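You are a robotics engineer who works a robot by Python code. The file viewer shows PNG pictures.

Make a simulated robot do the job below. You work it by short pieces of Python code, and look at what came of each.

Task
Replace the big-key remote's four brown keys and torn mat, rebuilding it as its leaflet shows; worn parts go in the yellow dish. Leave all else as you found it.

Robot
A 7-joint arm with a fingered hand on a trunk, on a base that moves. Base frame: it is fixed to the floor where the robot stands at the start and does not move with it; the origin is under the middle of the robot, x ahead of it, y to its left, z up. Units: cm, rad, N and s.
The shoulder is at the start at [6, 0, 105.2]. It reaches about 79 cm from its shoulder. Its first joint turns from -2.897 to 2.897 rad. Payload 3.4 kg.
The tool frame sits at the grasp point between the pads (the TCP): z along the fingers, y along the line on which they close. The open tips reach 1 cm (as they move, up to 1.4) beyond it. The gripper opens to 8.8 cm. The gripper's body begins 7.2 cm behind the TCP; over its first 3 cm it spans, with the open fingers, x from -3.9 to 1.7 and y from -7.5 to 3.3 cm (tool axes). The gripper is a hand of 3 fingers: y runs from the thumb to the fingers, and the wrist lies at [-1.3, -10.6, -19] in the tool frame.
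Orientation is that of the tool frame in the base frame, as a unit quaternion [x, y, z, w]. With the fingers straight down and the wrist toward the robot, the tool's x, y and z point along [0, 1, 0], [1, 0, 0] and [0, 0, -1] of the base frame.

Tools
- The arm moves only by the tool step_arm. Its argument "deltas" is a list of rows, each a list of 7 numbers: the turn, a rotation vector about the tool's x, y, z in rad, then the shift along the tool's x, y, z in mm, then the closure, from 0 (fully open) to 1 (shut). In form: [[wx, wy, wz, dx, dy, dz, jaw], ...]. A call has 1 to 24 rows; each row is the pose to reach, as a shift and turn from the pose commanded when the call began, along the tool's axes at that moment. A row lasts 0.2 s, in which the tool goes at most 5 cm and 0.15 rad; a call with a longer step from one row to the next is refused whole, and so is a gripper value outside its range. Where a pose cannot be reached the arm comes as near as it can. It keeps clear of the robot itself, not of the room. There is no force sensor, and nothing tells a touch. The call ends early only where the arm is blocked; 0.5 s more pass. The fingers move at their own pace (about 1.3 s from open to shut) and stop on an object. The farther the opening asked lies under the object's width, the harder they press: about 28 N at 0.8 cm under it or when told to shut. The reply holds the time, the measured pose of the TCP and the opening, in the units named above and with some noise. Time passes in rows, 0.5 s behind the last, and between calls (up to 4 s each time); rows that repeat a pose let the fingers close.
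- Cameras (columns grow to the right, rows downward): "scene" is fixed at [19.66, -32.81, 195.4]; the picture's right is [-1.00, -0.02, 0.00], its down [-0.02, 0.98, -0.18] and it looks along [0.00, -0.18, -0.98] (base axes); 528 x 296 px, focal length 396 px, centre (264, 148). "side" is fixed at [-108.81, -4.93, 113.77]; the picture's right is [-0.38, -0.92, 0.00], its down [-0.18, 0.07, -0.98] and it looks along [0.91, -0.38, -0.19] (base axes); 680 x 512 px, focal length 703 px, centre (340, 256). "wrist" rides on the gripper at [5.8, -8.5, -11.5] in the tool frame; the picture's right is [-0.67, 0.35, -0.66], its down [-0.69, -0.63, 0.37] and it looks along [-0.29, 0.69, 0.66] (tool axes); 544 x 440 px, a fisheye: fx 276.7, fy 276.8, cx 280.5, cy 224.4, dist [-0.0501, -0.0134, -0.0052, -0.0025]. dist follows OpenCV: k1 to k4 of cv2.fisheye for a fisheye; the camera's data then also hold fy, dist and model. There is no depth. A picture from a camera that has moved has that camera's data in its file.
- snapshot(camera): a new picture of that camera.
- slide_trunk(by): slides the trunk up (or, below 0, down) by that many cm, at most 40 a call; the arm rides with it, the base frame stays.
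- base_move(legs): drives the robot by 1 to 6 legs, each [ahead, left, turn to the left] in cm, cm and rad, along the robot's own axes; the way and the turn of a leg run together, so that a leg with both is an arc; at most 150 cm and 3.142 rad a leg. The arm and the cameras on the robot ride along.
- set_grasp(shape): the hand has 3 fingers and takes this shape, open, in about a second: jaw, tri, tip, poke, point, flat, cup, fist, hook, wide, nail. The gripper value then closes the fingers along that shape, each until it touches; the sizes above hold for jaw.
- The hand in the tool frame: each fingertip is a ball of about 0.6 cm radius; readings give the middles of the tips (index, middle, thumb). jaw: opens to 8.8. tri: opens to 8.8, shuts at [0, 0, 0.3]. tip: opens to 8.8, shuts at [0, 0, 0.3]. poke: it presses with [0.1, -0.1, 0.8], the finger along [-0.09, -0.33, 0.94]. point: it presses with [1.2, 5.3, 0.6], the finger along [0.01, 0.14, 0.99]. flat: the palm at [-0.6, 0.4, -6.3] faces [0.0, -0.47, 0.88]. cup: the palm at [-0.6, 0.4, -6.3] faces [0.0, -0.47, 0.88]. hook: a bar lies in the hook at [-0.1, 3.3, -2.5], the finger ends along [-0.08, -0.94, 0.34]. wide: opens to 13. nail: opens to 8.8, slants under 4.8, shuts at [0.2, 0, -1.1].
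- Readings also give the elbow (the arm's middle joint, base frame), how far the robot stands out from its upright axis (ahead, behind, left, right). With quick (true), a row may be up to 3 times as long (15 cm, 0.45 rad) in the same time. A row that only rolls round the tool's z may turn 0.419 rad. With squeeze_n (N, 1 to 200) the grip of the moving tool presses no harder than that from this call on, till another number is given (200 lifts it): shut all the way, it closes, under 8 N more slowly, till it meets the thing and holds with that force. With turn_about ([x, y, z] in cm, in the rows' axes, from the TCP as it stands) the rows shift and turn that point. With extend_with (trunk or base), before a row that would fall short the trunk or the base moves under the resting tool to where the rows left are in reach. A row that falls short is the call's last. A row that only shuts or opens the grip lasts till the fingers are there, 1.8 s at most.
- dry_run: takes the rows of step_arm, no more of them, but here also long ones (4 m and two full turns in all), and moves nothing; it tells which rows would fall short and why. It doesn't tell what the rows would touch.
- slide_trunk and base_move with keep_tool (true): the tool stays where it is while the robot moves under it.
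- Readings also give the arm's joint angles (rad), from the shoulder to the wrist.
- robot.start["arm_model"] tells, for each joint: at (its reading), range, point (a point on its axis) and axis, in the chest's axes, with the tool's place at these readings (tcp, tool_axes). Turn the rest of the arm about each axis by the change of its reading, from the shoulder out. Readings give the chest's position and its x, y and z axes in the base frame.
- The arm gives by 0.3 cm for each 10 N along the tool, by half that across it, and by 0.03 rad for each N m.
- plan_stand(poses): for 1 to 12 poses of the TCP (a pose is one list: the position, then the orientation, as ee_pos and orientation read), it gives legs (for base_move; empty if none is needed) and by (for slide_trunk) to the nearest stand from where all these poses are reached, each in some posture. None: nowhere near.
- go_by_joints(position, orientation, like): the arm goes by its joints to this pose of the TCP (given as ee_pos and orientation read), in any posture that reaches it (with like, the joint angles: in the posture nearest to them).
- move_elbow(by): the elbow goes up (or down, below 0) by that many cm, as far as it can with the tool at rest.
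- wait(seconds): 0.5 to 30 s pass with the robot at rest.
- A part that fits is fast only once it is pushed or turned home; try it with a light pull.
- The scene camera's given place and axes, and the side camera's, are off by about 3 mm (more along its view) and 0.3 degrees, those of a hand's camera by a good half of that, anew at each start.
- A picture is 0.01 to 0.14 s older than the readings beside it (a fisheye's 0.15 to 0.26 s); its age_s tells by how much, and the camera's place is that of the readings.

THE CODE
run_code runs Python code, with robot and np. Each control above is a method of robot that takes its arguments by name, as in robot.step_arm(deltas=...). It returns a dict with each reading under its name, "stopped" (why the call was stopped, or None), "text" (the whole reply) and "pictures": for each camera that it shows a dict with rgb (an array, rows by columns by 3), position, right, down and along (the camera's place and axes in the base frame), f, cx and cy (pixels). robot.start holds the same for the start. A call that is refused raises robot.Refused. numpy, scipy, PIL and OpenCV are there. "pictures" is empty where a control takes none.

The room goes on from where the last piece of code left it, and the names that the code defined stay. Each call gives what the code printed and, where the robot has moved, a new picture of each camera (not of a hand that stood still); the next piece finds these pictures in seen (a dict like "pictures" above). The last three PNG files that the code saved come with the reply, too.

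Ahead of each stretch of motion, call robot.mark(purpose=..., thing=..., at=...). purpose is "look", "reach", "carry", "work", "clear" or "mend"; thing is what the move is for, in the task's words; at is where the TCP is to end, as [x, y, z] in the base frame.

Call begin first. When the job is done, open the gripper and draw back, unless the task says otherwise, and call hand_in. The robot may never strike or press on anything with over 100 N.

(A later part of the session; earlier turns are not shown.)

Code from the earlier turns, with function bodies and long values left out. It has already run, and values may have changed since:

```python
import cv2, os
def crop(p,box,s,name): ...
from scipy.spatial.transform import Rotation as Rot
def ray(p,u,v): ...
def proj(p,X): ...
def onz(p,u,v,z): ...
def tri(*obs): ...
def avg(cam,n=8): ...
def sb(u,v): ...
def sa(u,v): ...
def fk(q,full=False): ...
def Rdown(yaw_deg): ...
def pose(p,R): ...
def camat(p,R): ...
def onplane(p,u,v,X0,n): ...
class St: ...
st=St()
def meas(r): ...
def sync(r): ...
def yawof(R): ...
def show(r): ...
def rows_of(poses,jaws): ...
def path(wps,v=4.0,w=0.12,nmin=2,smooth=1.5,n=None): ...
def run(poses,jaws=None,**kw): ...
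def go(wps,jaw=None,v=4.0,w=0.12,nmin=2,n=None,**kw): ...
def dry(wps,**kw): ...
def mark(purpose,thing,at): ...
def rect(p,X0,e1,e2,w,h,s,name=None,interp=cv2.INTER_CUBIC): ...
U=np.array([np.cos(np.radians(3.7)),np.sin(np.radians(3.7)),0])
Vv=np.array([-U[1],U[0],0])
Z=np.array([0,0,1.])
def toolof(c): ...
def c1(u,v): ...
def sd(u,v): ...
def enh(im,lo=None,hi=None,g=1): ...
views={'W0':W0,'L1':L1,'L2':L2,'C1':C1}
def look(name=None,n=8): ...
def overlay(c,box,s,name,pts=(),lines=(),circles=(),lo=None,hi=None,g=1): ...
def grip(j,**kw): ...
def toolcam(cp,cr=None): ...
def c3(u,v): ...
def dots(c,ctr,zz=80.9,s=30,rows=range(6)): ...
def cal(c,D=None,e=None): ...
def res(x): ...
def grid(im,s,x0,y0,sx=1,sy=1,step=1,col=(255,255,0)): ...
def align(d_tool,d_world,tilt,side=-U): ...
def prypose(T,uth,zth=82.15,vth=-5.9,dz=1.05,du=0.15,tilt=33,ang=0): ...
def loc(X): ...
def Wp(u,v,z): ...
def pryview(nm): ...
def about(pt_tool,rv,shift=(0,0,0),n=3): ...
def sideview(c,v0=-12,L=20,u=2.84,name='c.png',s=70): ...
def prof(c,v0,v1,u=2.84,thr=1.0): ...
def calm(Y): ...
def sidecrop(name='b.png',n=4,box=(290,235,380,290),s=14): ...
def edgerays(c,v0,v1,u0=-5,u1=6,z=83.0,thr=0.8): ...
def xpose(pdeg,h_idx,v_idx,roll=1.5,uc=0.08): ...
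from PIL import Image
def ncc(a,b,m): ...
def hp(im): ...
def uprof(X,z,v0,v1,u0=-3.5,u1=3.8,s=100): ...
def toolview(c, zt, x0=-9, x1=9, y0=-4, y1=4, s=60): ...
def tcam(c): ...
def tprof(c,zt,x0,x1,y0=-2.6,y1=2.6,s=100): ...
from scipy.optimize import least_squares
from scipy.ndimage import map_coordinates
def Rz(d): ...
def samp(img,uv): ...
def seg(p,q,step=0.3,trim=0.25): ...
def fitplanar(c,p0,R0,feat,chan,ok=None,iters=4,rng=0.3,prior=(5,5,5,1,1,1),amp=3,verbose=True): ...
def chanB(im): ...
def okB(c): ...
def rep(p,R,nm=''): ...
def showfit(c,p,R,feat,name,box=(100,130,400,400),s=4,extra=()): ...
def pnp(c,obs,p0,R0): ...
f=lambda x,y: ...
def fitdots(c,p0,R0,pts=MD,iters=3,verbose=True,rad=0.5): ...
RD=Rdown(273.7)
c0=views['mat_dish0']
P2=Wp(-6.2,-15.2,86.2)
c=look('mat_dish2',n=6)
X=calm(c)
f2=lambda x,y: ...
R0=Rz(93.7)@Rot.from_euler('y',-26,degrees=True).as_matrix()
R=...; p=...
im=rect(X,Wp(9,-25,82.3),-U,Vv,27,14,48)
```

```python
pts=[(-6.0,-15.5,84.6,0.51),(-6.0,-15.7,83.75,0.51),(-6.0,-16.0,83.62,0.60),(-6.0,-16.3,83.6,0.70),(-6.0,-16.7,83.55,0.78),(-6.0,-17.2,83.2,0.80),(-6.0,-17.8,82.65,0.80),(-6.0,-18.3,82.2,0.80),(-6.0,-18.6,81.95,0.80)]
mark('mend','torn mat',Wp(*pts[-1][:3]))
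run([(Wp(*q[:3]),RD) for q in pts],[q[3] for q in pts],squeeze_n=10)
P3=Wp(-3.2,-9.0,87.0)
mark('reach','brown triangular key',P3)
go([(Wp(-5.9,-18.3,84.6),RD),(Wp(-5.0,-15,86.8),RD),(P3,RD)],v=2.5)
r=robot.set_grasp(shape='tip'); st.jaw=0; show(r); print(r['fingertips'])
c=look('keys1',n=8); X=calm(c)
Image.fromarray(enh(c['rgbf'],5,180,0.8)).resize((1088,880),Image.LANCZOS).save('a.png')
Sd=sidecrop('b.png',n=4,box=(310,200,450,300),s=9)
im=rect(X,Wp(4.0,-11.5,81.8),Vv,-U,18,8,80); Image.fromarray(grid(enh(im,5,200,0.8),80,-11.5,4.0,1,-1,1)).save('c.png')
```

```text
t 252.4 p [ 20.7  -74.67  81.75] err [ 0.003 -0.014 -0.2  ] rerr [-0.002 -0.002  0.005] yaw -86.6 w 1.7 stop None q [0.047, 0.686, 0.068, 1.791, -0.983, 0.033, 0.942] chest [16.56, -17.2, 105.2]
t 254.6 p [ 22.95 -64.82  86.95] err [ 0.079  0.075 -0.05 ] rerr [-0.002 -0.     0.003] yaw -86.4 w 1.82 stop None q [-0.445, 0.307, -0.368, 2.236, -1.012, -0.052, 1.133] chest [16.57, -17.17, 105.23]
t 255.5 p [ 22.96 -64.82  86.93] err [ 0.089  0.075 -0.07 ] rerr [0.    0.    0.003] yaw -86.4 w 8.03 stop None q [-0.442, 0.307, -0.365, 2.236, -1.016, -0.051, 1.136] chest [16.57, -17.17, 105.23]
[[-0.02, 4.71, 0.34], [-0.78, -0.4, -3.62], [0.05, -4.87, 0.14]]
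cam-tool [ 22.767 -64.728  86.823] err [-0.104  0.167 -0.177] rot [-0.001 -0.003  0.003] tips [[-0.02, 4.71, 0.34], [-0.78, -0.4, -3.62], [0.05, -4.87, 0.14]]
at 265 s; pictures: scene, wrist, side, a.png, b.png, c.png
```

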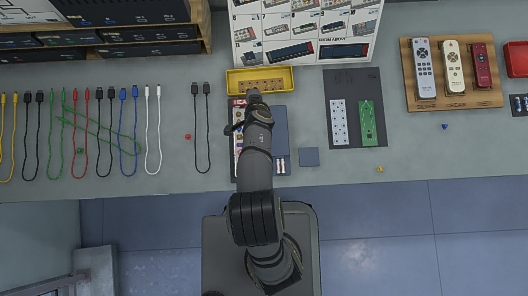

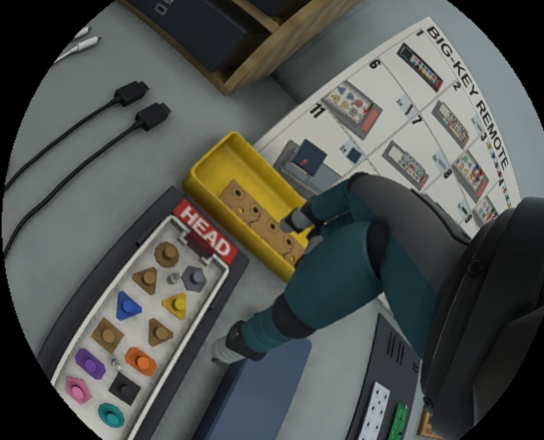

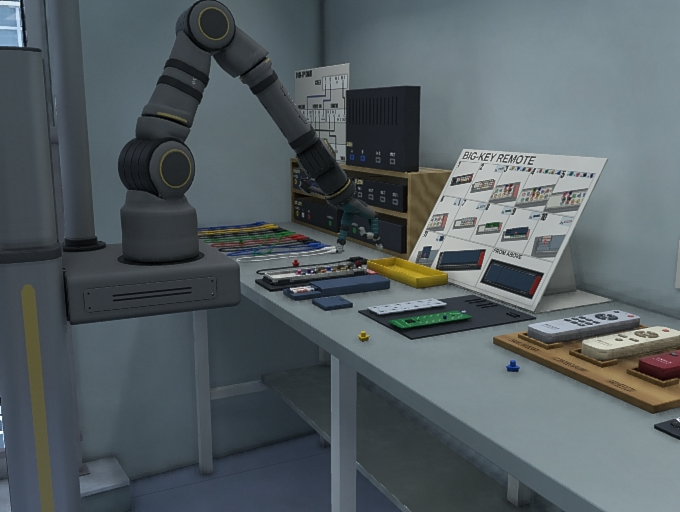

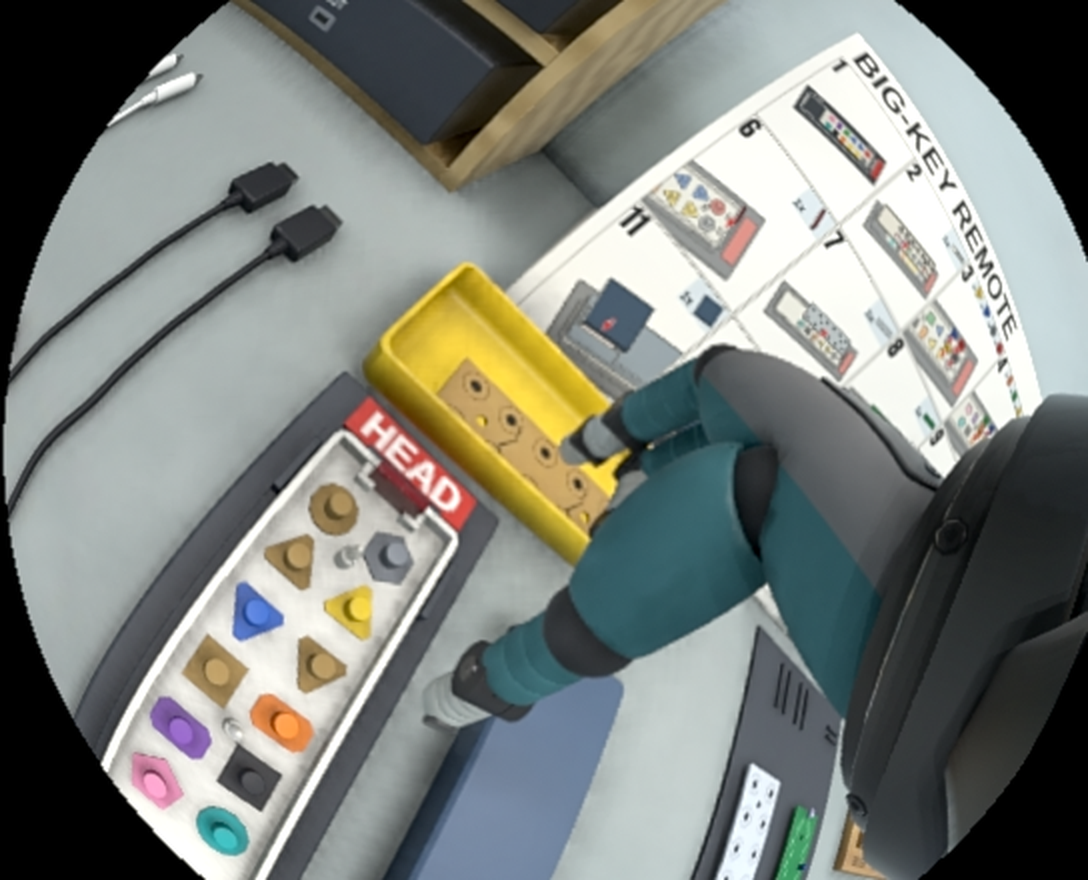

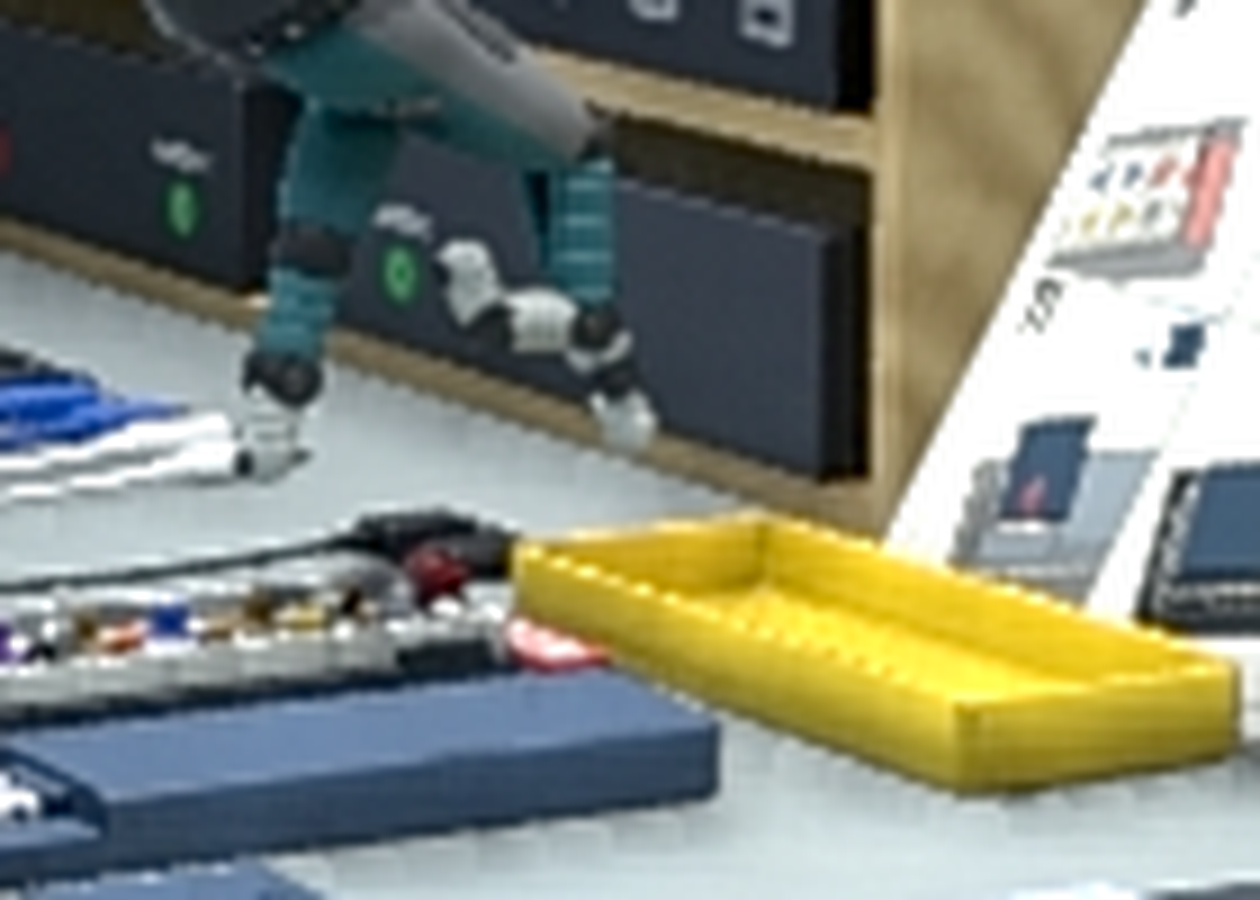

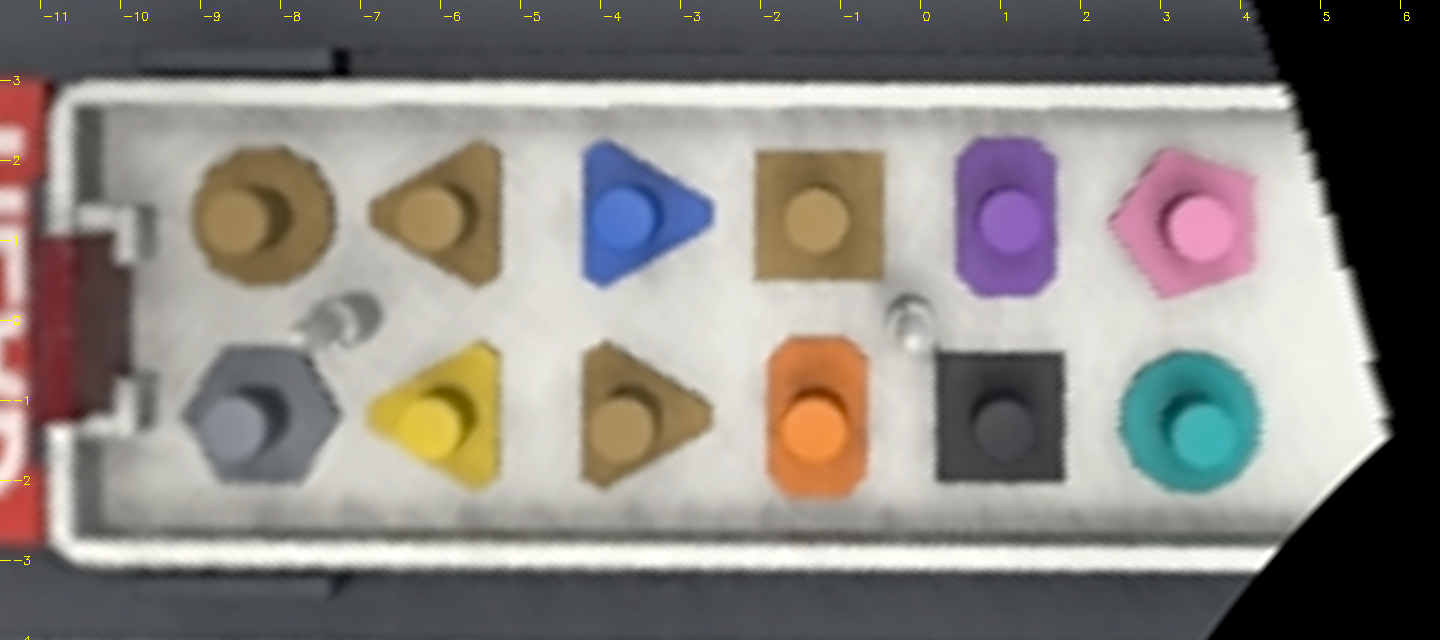

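```python
from scipy.spatial import ConvexHull
def ngon(n,rc,ph=0): t=np.radians(ph)+np.arange(n)*2*np.pi/n; return np.c_[rc*np.cos(t),rc*np.sin(t)]
def trian(ri,tip,ph):
    h=(2*ri-tip)*np.tan(np.pi/6); o=[]
    for k in range(3):
        t=np.radians(ph+120*k); d=np.array([np.cos(t),np.sin(t)]); n=np.array([-d[1],d[0]]); o+=[tip*d-h*n,tip*d+h*n]
    return np.array(o)
def oblong(a,b,ch): return np.array([(a,b-ch),(a-ch,b),(-a+ch,b),(-a,b-ch),(-a,-b+ch),(-a+ch,-b),(a-ch,-b),(a,-b+ch)])
def prism(P,z0,z1,off=(0,0)): P=P+np.array(off); return np.vstack([np.c_[P,np.full(len(P),z0)],np.c_[P,np.full(len(P),z1)]])
SH={'round':ngon(24,0.88),'hex':ngon(6,0.985,90),'triH':trian(0.64,1.01,-90),'triT':trian(0.64,1.01,90),'sq':ngon(4,0.81*2**.5,45),'obl':oblong(1.0,0.63,0.27),'pent':ngon(5,0.98,-90)}
LAY={(1,0):'round',(1,1):'triH',(1,2):'triT',(1,3):'sq',(1,4):'obl',(1,5):'pent',(-1,0):'hex',(-1,1):'triH',(-1,2):'triT',(-1,3):'obl',(-1,4):'sq',(-1,5):'round'}
def slot(k): return np.array([1.25*k[0],-5.775+2.31*k[1]])
FT,SHT,SR=0.12,0.75,0.40   # flange thickness, stem height, stem radius ; z=0 is the flange top
def keyparts(shape,off=(0,0)): return [('fl',prism(SH[shape],-FT,0,off)),('st',prism(ngon(20,SR),0,SHT,off))]
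def silsamples(c,p,R,parts,step=2.0,topdisc=True):
    hull=[]
    for nm,V in parts:
        uv=proj(c,p+V@R.T); h=ConvexHull(uv); hull.append((uv,h))
    S=[]
    for i,(nm,V) in enumerate(parts):
        uv,h=hull[i]; vs=h.vertices; loc_=[]
        if nm in('fl','cap','st'):
            for a,b in zip(vs,np.roll(vs,-1)):
                L=np.linalg.norm(uv[b]-uv[a]); d=(uv[b]-uv[a])/L; n=np.array([d[1],-d[0]])
                if n@(uv[a]-uv.mean(0))<0: n=-n
                m=max(1,int(L/step))
                for t in (np.arange(m)+.5)/m:
                    q=uv[a]+t*(uv[b]-uv[a])
                    if any((hull[j][1].equations[:,:2]@q+hull[j][1].equations[:,2]).max()<1.2 for j in range(len(parts)) if j!=i and np.abs(hull[j][0].mean(0)-q).max()<40): continue
                    S.append((V[a]+t*(V[b]-V[a]),n,'sil',min(1,L/m/step),i))
        if nm=='st' and topdisc:
            T=V[len(V)//2:]; ut=uv[len(V)//2:]; cc=ut.mean(0)
            for k in range(len(T)):
                d=ut[(k+1)%len(T)]-ut[k-1]; n=np.array([d[1],-d[0]])/np.linalg.norm(d)
                if n@(ut[k]-cc)<0: n=-n
                S.append((T[k],n,'top',0.7,i))
    return S
def fitsil(c,p0,R0,parts,iters=(4,3,2,1.5),prior=(3,3,3,.3,.3,.3),mask=None,minc=12,verbose=True,ret=False,topdisc=True,check=None):
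    p=np.array(p0,float);R=R0.copy(); im=c['rgbf']
    from scipy.ndimage import spline_filter
    ch=[spline_filter(cv2.GaussianBlur(im[...,k],(0,0),0.4)) for k in range(3)]
    for rr in iters:
        S=silsamples(c,p,R,parts,topdisc=topdisc); t=np.arange(-rr-1,rr+1.001,0.1)
        Xs=np.array([s[0] for s in S]); N=np.array([s[1] for s in S]); q=proj(c,p+Xs@R.T); uv=q[:,None]+t[None,:,None]*N[:,None]
        g=np.stack([map_coordinates(k,[uv[...,1],uv[...,0]],order=3,prefilter=False,mode='nearest') for k in ch],-1)
        D=g[:,20:]-g[:,:-20]; top=np.array([s[2]=='top' for s in S])
        sc=np.where(top[:,None],-D.sum(-1)/3**.5,np.linalg.norm(D,axis=-1)); k=sc.argmax(1); amp=sc.max(1)
        good=(amp>minc)&(k>0)&(k<sc.shape[1]-1)&(q.min(1)>4)&(q[:,0]<539)&(q[:,1]<435)&(np.hypot(q[:,0]-c['cx'],q[:,1]-c['cy'])<274)
        tgt=uv[np.arange(len(S)),k+10]
        if mask is not None: good&=~mask[np.clip(q[:,1].round().astype(int),0,439),np.clip(q[:,0].round().astype(int),0,543)]
        if check is not None: good&=check(g[np.arange(len(S)),k],g[np.arange(len(S)),k+20],top)
        w=np.sqrt(np.array([s[3] for s in S]))[good]
        def res(z):
            Rn=R@Rot.from_rotvec(z[3:]).as_matrix(); pn=p+z[:3]
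            e=((proj(c,pn+Xs[good]@Rn.T)-tgt[good])*N[good]).sum(1)
            return np.r_[w*e/0.3,(pn-p0)/np.array(prior[:3]),Rot.from_matrix(R0.T@Rn).as_rotvec()/np.array(prior[3:])]
        wt=np.ones(good.sum()+6); z=np.zeros(6)
        for _ in range(4):
            so=least_squares(lambda z:res(z)*wt,z,x_scale=[1,1,1,.1,.1,.1]); z=so.x; e=res(z); wt[:-6]=1/np.sqrt(1+(e[:-6]/1.5)**2)
        p=p+z[:3]; R=R@Rot.from_rotvec(z[3:]).as_matrix()
    if verbose: print('n',good.sum(),'/',len(S),'med px',round(np.median(np.abs(e[:-6]/w))*0.3,2),'bias sil/top',[round(float(np.median((e[:-6]/w)[top[good]==b]))*0.3,2) if (top[good]==b).any() else None for b in(False,True)],'sd',np.sqrt(np.diag(np.linalg.inv(so.jac.T@so.jac))).round(3))
    return (p,R,np.minimum(e[:-6]**2,4).mean(),good.sum()) if ret else (p,R)
def drawparts(c,objs,box,s,name,circles=(),lo=5,hi=180):
    im=np.array(Image.fromarray(enh(c['rgbf'],lo,hi,0.8)).crop(box).resize((int((box[2]-box[0])*s),int((box[3]-box[1])*s)),Image.BICUBIC))
    f=lambda X:((proj(c,X)-box[:2]+.5)*s-.5)
    for p,R,parts,col in objs:
        for nm,V in parts:
            uv=f(p+V@R.T); h=ConvexHull(uv); cv2.polylines(im,[(uv[h.vertices]*16).round().astype(np.int32)],True,col,1,cv2.LINE_AA,4)
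            if nm=='st': cv2.polylines(im,[(uv[len(V)//2:]*16).round().astype(np.int32)],True,col,1,cv2.LINE_AA,4)
    for X,rr in circles:
        d=np.array(X)-c['position']; d/=np.linalg.norm(d); a=np.cross(d,[0.3,0.2,1]); a/=np.linalg.norm(a); b=np.cross(d,a); t=np.linspace(0,2*np.pi,40)[:,None]
        cv2.polylines(im,[(f(X+rr*(np.cos(t)*a+np.sin(t)*b))*16).round().astype(np.int32)],False,(0,255,0),1,cv2.LINE_AA,4)
    Image.fromarray(im).save(name)
present=set(LAY)
def field(): return sum([keyparts(LAY[k],slot(k)) for k in sorted(present)],[])
K0,KR=Wp(0.05,-2.42,81.75),Rz(3.7)
for SHT in(0.65,0.72,0.8):
    for nm in('keys1','mat_dish2'):
        X=calm(views[nm]); p,R,e,n=fitsil(X,K0,KR,field(),prior=(1,1,1,.01,.01,.05),ret=True); print(SHT,nm,loc(p),e); rep(p,R)
X=calm(views['keys1']); SHT=0.72; p,R=fitsil(X,K0,KR,field(),prior=(1,1,1,.01,.01,.05))
drawparts(X,[(p,R,field(),(255,0,0))],(50,205,250,440),5.5,'a.png')
```

```text
n 707 / 724 med px 0.3 bias sil/top [0.0, 0.51] sd [0.002 0.002 0.007 0.002 0.003 0.   ]
0.65 keys1 [ 0.045 -2.418 81.864] 1.4311389757561117
 p [ 25.69 -58.12  81.86] yaw 4.07 pitch(tail up) -0.04 roll(+u down) -0.66
n 357 / 632 med px 0.2 bias sil/top [0.1, 0.5] sd [0.003 0.002 0.019 0.004 0.005 0.001]
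0.65 mat_dish2 [ 0.069 -2.482 81.856] 1.1013961371637333
 p [ 25.71 -58.18  81.86] yaw 3.97 pitch(tail up) -0.34 roll(+u down) -0.11
n 699 / 720 med px 0.29 bias sil/top [0.0, 0.51] sd [0.002 0.002 0.007 0.002 0.003 0.   ]
0.72 keys1 [ 0.045 -2.42  81.846] 1.3806868970020636
 p [ 25.69 -58.12  81.85] yaw 4.06 pitch(tail up) -0.11 roll(+u down) -0.46
n 357 / 630 med px 0.21 bias sil/top [0.06, 0.51] sd [0.003 0.002 0.019 0.004 0.004 0.001]
0.72 mat_dish2 [ 0.068 -2.482 81.855] 1.1153802749219657
 p [ 25.71 -58.18  81.86] yaw 3.96 pitch(tail up) -0.30 roll(+u down) -0.21
n 684 / 714 med px 0.29 bias sil/top [0.0, 0.52] sd [0.002 0.002 0.007 0.002 0.003 0.   ]
0.8 keys1 [ 0.044 -2.422 81.823] 1.3844357994105922
 p [ 25.68 -58.12  81.82] yaw 4.08 pitch(tail up) -0.18 roll(+u down) -0.10
n 356 / 626 med px 0.21 bias sil/top [0.01, 0.55] sd [0.003 0.002 0.018 0.004 0.004 0.001]
0.8 mat_dish2 [ 0.069 -2.482 81.851] 1.1661794035616708
 p [ 25.71 -58.18  81.85] yaw 3.95 pitch(tail up) -0.27 roll(+u down) -0.32
n 699 / 720 med px 0.29 bias sil/top [0.0, 0.51] sd [0.002 0.002 0.007 0.002 0.003 0.   ]
at 265 s; pictures: a.png
```

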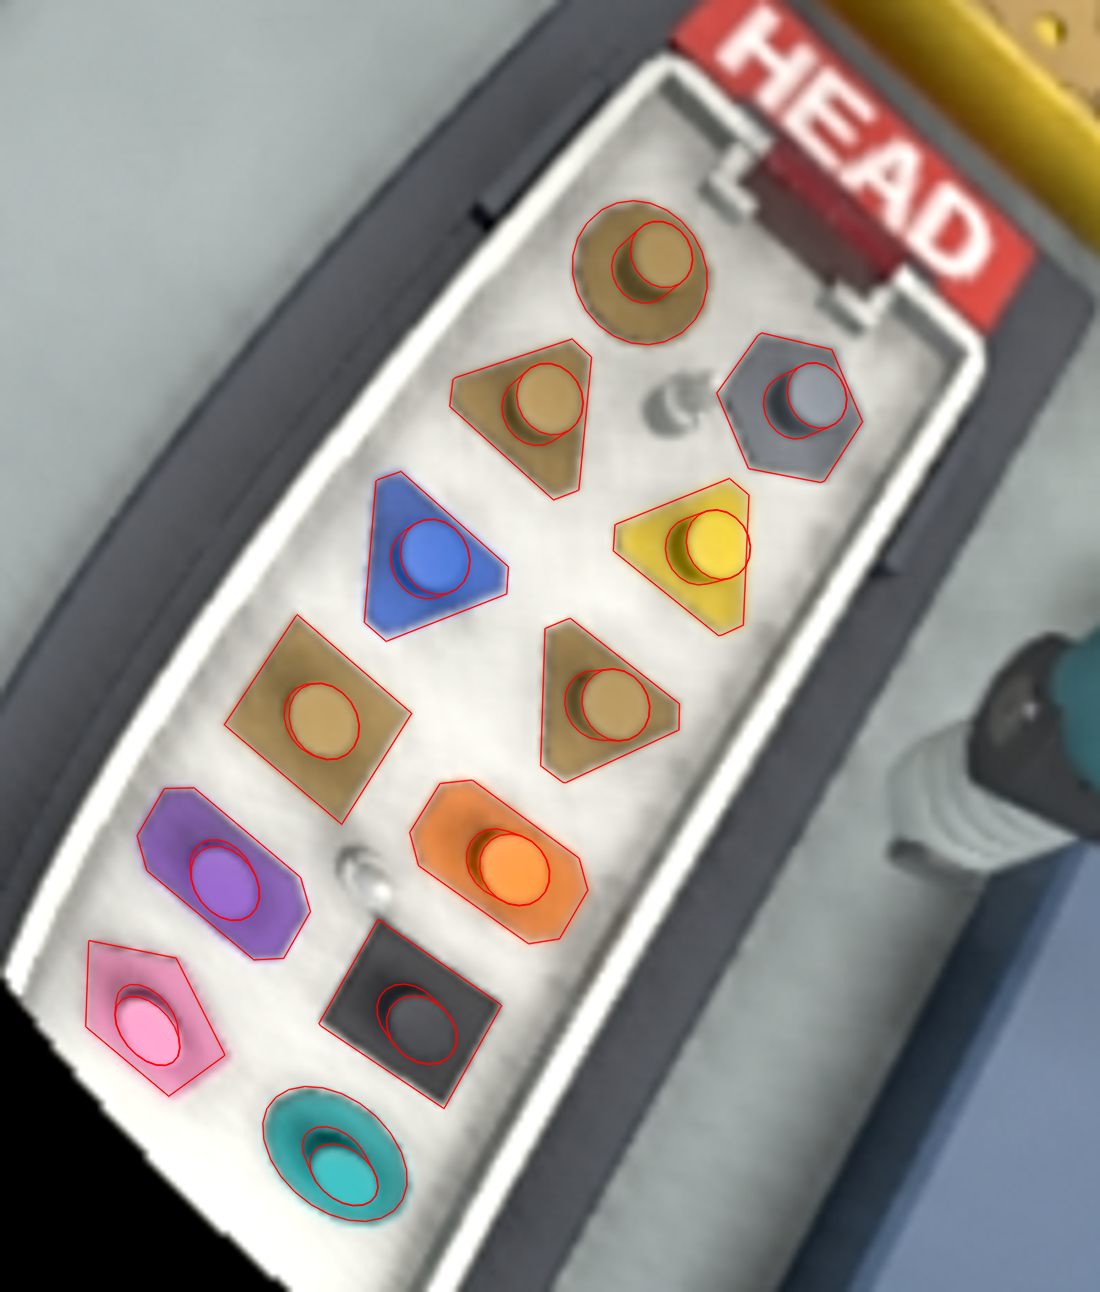

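```python
SR=0.375; SHT=0.75
K0,KR=Wp(0.055,-2.45,81.83),Rz(3.95)
def slotW(k,z): s=slot(k); p=K0+KR[:,:2]@s; p[2]=z; return p
for k,yw in(((-1,2),253.7),((1,3),253.7),((1,3),240),((1,1),293.7),((1,0),253.7),((1,0),215)):
    print(k,yw); dry([(slotW(k,86),Rdown(yw)),(slotW(k,82.8),Rdown(yw))])
print([(j['range']) for j in robot.start['arm_model']['joints']] if 'joints' in robot.start['arm_model'] else robot.start['arm_model'])
```

```text
(-1, 2) 253.7
6 every row is in reach
fingertips at the last pose, as now bent (base frame): [[23.2, -63.8, 82.4], [23.8, -58.9, 86.7], [25.9, -54.6, 82.6]]
(1, 3) 253.7
6 every row is in reach
fingertips at the last pose, as now bent (base frame): [[25.5, -61.3, 82.4], [26.1, -56.4, 86.7], [28.2, -52.1, 82.6]]
(1, 3) 240
8 every row is in reach
fingertips at the last pose, as now bent (base frame): [[24.5, -60.9, 82.4], [26.3, -56.3, 86.7], [29.3, -52.6, 82.6]]
(1, 1) 293.7
6 every row is in reach
fingertips at the last pose, as now bent (base frame): [[29.0, -65.7, 82.4], [26.3, -61.6, 86.7], [25.1, -56.9, 82.6]]
(1, 0) 253.7
6 every row is in reach
fingertips at the last pose, as now bent (base frame): [[26.0, -68.2, 82.4], [26.6, -63.3, 86.7], [28.7, -59.0, 82.6]]
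(1, 0) 215
12 every row is in reach
fingertips at the last pose, as now bent (base frame): [[23.5, -66.5, 82.4], [27.1, -63.0, 86.7], [31.4, -61.0, 82.6]]
{'at': [1.82614, 0.14818, -0.11973, 1.74568, 0.61226, 1.52961, -2.06176], 'range': [[-2.86234, 2.86234], [-1.46608, 2.05949], [-2.56563, 2.56563], [0.03491, 2.56563], [-2.86234, 2.86234], [-2.00713, 2.00713], [-3.00197, 3.00197]], 'point': [[6.1, 0.0, -15.32], [6.12, 0.0, 0.03], [5.83, -1.11, 7.76], [3.93, -6.87, 25.28], [0.09, -16.66, 25.39], [-7.35, -35.27, 18.72], [-3.14, -35.27, 13.12]], 'axis': [[-0.0011, 0.0, -1.0], [0.9676, -0.2526, -0.0011], [-0.0362, -0.1428, 0.9891], [0.9308, -0.3651, -0.0187], [-0.352, -0.8811, -0.316], [0.7048, -0.4716, 0.5299], [0.6009, -0.0001, -0.7993]], 'slides': [False, False, False, False, False, False, False], 'tcp': [3.22, -34.0, -0.28], 'tool_axes': [[0.0002, 1.0, 0.0], [1.0, -0.0002, -0.0011], [-0.0011, 0.0, -1.0]]}
at 270 s; pictures: scene, wrist, side
```

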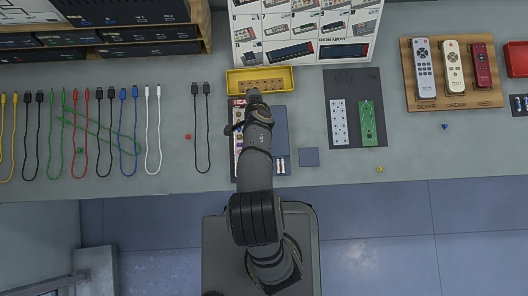

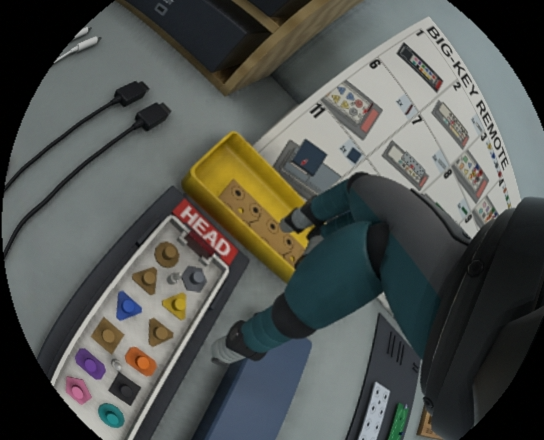

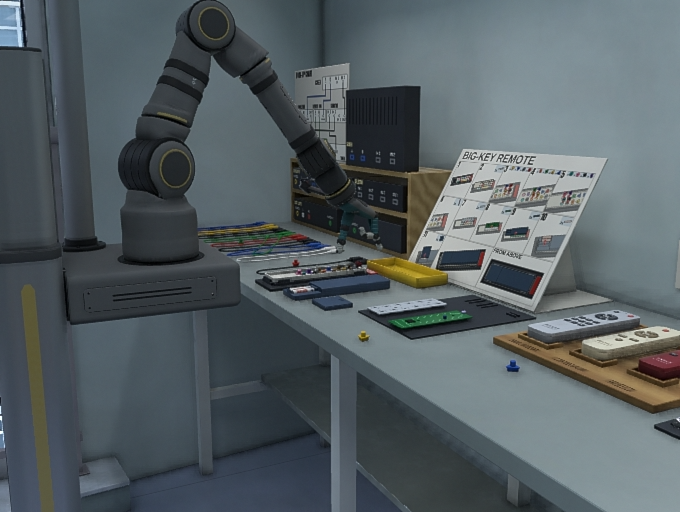

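```python
def fieldfit(c,name=None,extra=(),box=None,s=6,mask=None):
    X=calm(c); tp,tR=X['tool']
    p,R=fitsil(X,K0,KR,field(),iters=(6,4,2.5,1.5,1.5),prior=(.3,.3,.3,.004,.004,.01),mask=handmask(c) if mask is None else mask)
    T=(tp-p)@R; tips=(tp+c['tips']@tR.T-p)@R; Rt=R.T@tR
    yaw=np.degrees(np.arctan2(Rt[1,1],Rt[0,1]))%360
    print('field-K0',(p-K0).round(2),'| TCP in field',T.round(2),'yaw',round(yaw,2),'| tips',tips[[0,2]].round(2).tolist())
    c['fieldpose']=(p,R); c['Tf']=(T,Rt)
    if name: drawparts(X,[(p,R,field(),(255,0,0))]+list(extra),box or (150,190,370,380),s,name,circles=[(tp+tR@c['tips'][0],0.56),(tp+tR@c['tips'][2],0.65)])
    return T,Rt
def handmask(c):
    # thumb and index as chains of balls in the tool frame, plus teal and dark hand body
    t=tcam(c); m=np.zeros((440,544),np.uint8); ti,th=c['tips'][0],c['tips'][2]
    def ball(Xb,r):
        q=proj(t,Xb); d=np.linalg.norm(Xb-t['position']); cv2.circle(m,tuple(q.round().astype(int).tolist()),int(277*r/d+2.5),1,-1)
    for a in np.linspace(0,1,8):
        ball(th+a*np.array([0,-1.0,-1.9]),0.72+0.1*a); ball(ti+a*np.array([0,1.0,-1.9]),0.62)
        ball(th+np.array([0,-1.0,-1.9])+a*(np.array([0,-4.0,-5.0])-th-np.array([0,-1.0,-1.9])),0.85+0.3*a)
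    cv2.fillPoly(m,[np.array([(292,280),(315,240),(350,170),(544,150),(544,440),(420,440),(420,340),(300,330)])],1)
    return m>0
k=(-1,2); RK=Rdown(253.7)
P=slotW(k,84.4)+np.array([0.05,0,0])
mark('reach','brown triangular key',slotW(k,82.9))
ps=path([(P+1.2*Z,RK),(P,RK)],v=1.6,w=0.08)
run(ps,list(np.minimum(0.84,np.arange(1,len(ps)+1)*0.16)),squeeze_n=10)
c=look('k1_above',n=4); T,Rt=fieldfit(c,'a.png')
Sd=sidecrop('b.png',n=3,box=(290,225,370,285),s=16)
```

```text
t 273.7 p [ 24.62 -59.27  84.45] err [0.041 0.117 0.05 ] rerr [-0.002  0.     0.   ] yaw -106.3 w 1.31 stop None q [-1.354, 0.527, -1.066, 2.403, -0.443, -0.03, 1.239] chest [16.59, -17.15, 105.23]
cam-tool [ 24.574 -59.207  84.384] err [-0.005  0.18  -0.016] rot [-0.004  0.002 -0.   ] tips [[0.01, 1.05, 0.27], [-0.72, -0.3, -3.9], [0.0, -1.3, 0.29]]
n 607 / 705 med px 0.3 bias sil/top [0.0, 0.11] sd [0.003 0.002 0.007 0.001 0.002 0.001]
field-K0 [-0.02  0.03  0.06] | TCP in field [-1.17 -1.04  2.52] yaw 249.57 | tips [[-1.53, -2.03, 2.25], [-0.72, 0.18, 2.23]]
at 274 s; pictures: scene, wrist, side, a.png, b.png
```

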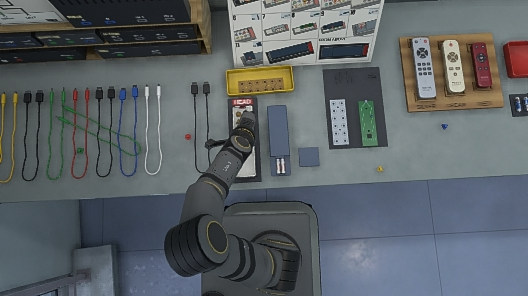

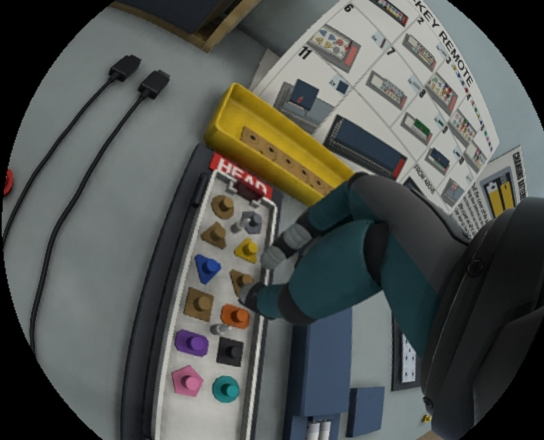

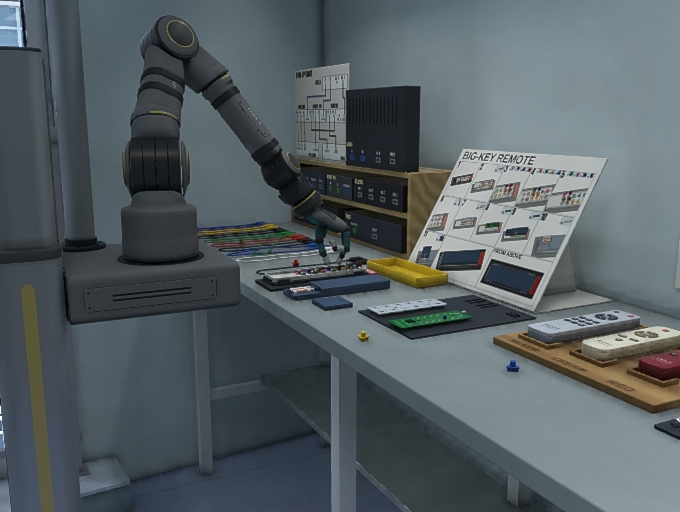

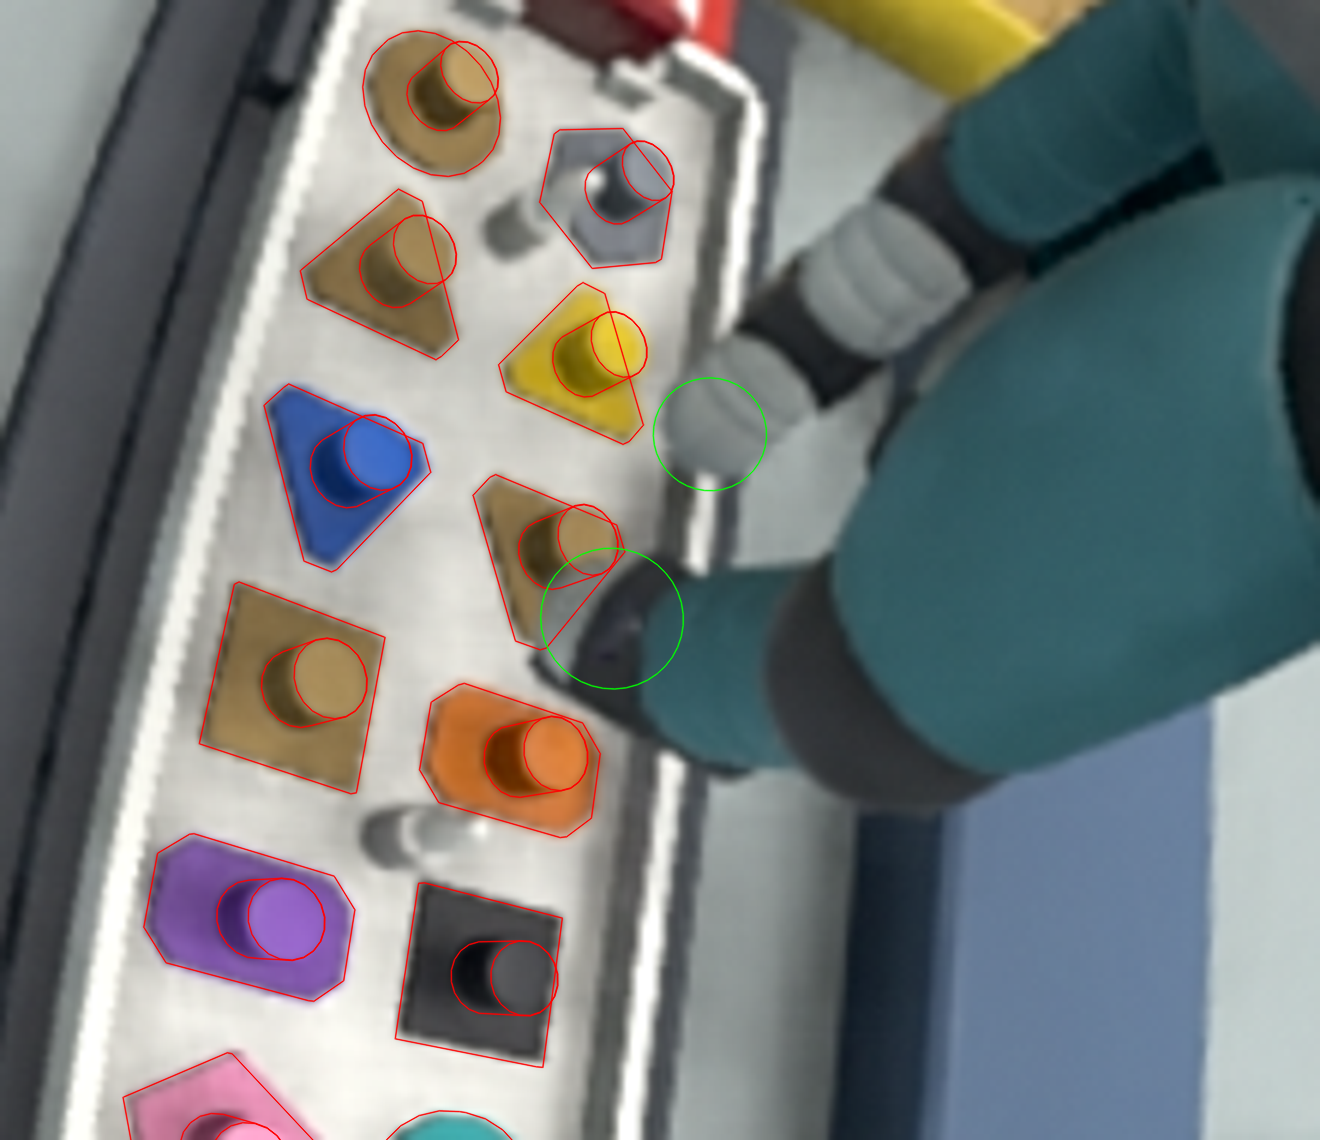

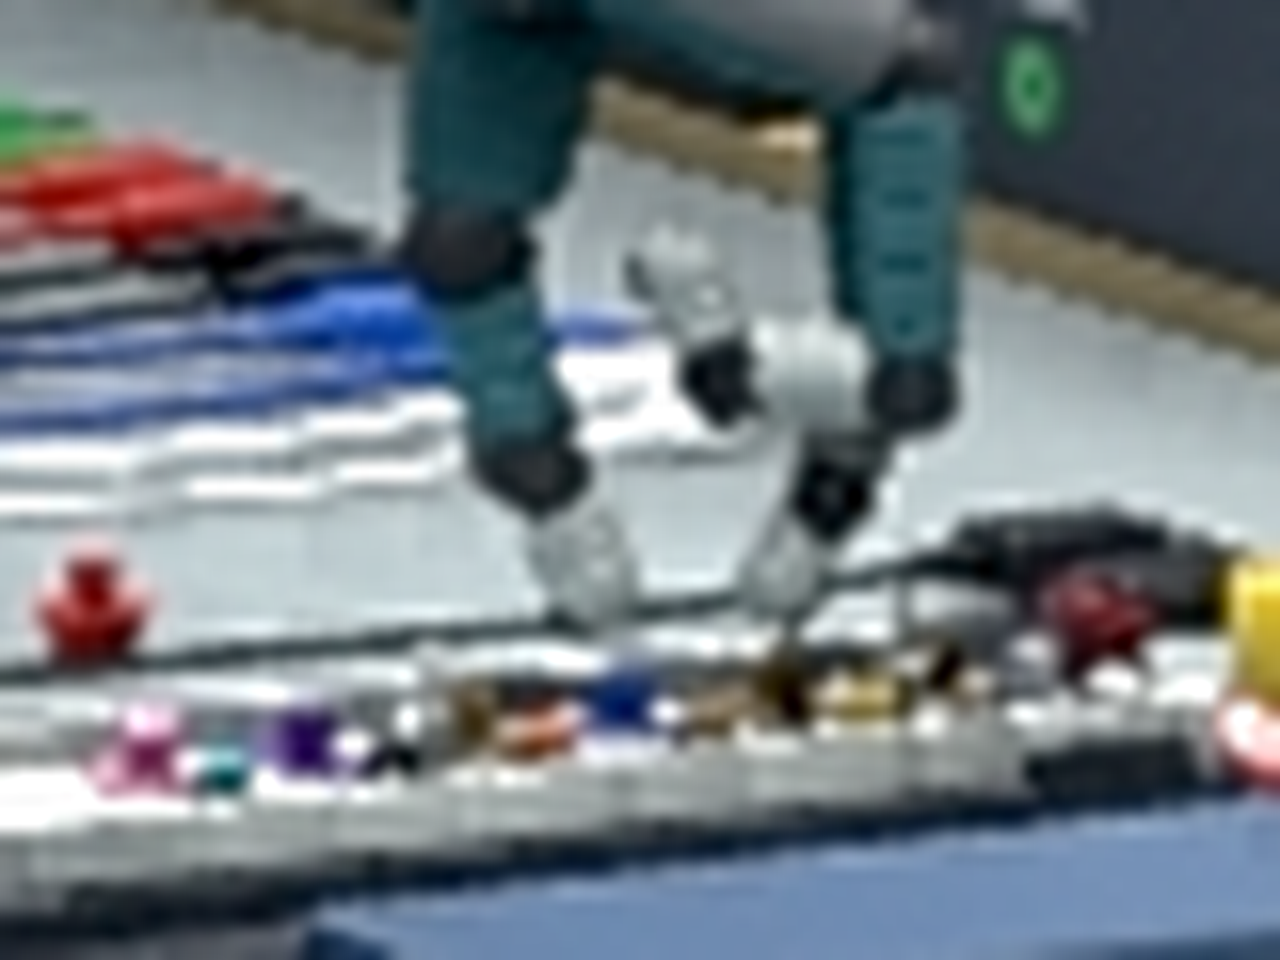

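```python
def corr(c,k,h,gapoff=None):
    T,Rt=c['Tf']; ti,th=c['tips'][0],c['tips'][2]
    mid=np.array([0,((ti[1]-0.54)+(th[1]+0.63))/2 if gapoff is None else gapoff,0.29]); cur=T+Rt@mid
    d=np.r_[slot(k),h]-cur; print('corr',d.round(2)); return c['cmd'][0]+KR@d
G1=corr(c,k,0.68)
mark('reach','brown triangular key',G1)
go([(G1+np.array([0,0,0.9]),RK),(G1,RK)],n=4)
c=look('k1_down',n=3); T,Rt=fieldfit(c,'a.png')
Sd=sidecrop('b.png',n=2,box=(290,230,370,290),s=16)
```

```text
corr [-0.11 -0.19 -1.55]
t 275.0 p [ 24.54 -59.61  82.83] err [ 0.056 -0.028 -0.023] rerr [-0.002  0.     0.   ] yaw -106.3 w 1.39 stop None q [-1.297, 0.595, -1.005, 2.391, -0.421, -0.084, 1.255] chest [16.6, -17.15, 105.23]
cam-tool [ 24.392 -59.487  82.846] err [-0.093  0.095 -0.007] rot [-0.004  0.002  0.   ] tips [[0.1, 1.31, 0.31], [-0.72, -0.3, -3.9], [0.03, -1.34, 0.27]]
n 573 / 732 med px 0.3 bias sil/top [0.01, -0.0] sd [0.003 0.002 0.006 0.001 0.002 0.001]
field-K0 [-0.07 -0.05 -0.06] | TCP in field [-1.27 -1.26  1.06] yaw 249.48 | tips [[-1.63, -2.53, 0.75], [-0.77, -0.02, 0.79]]
at 275 s; pictures: scene, wrist, side, a.png, b.png
```

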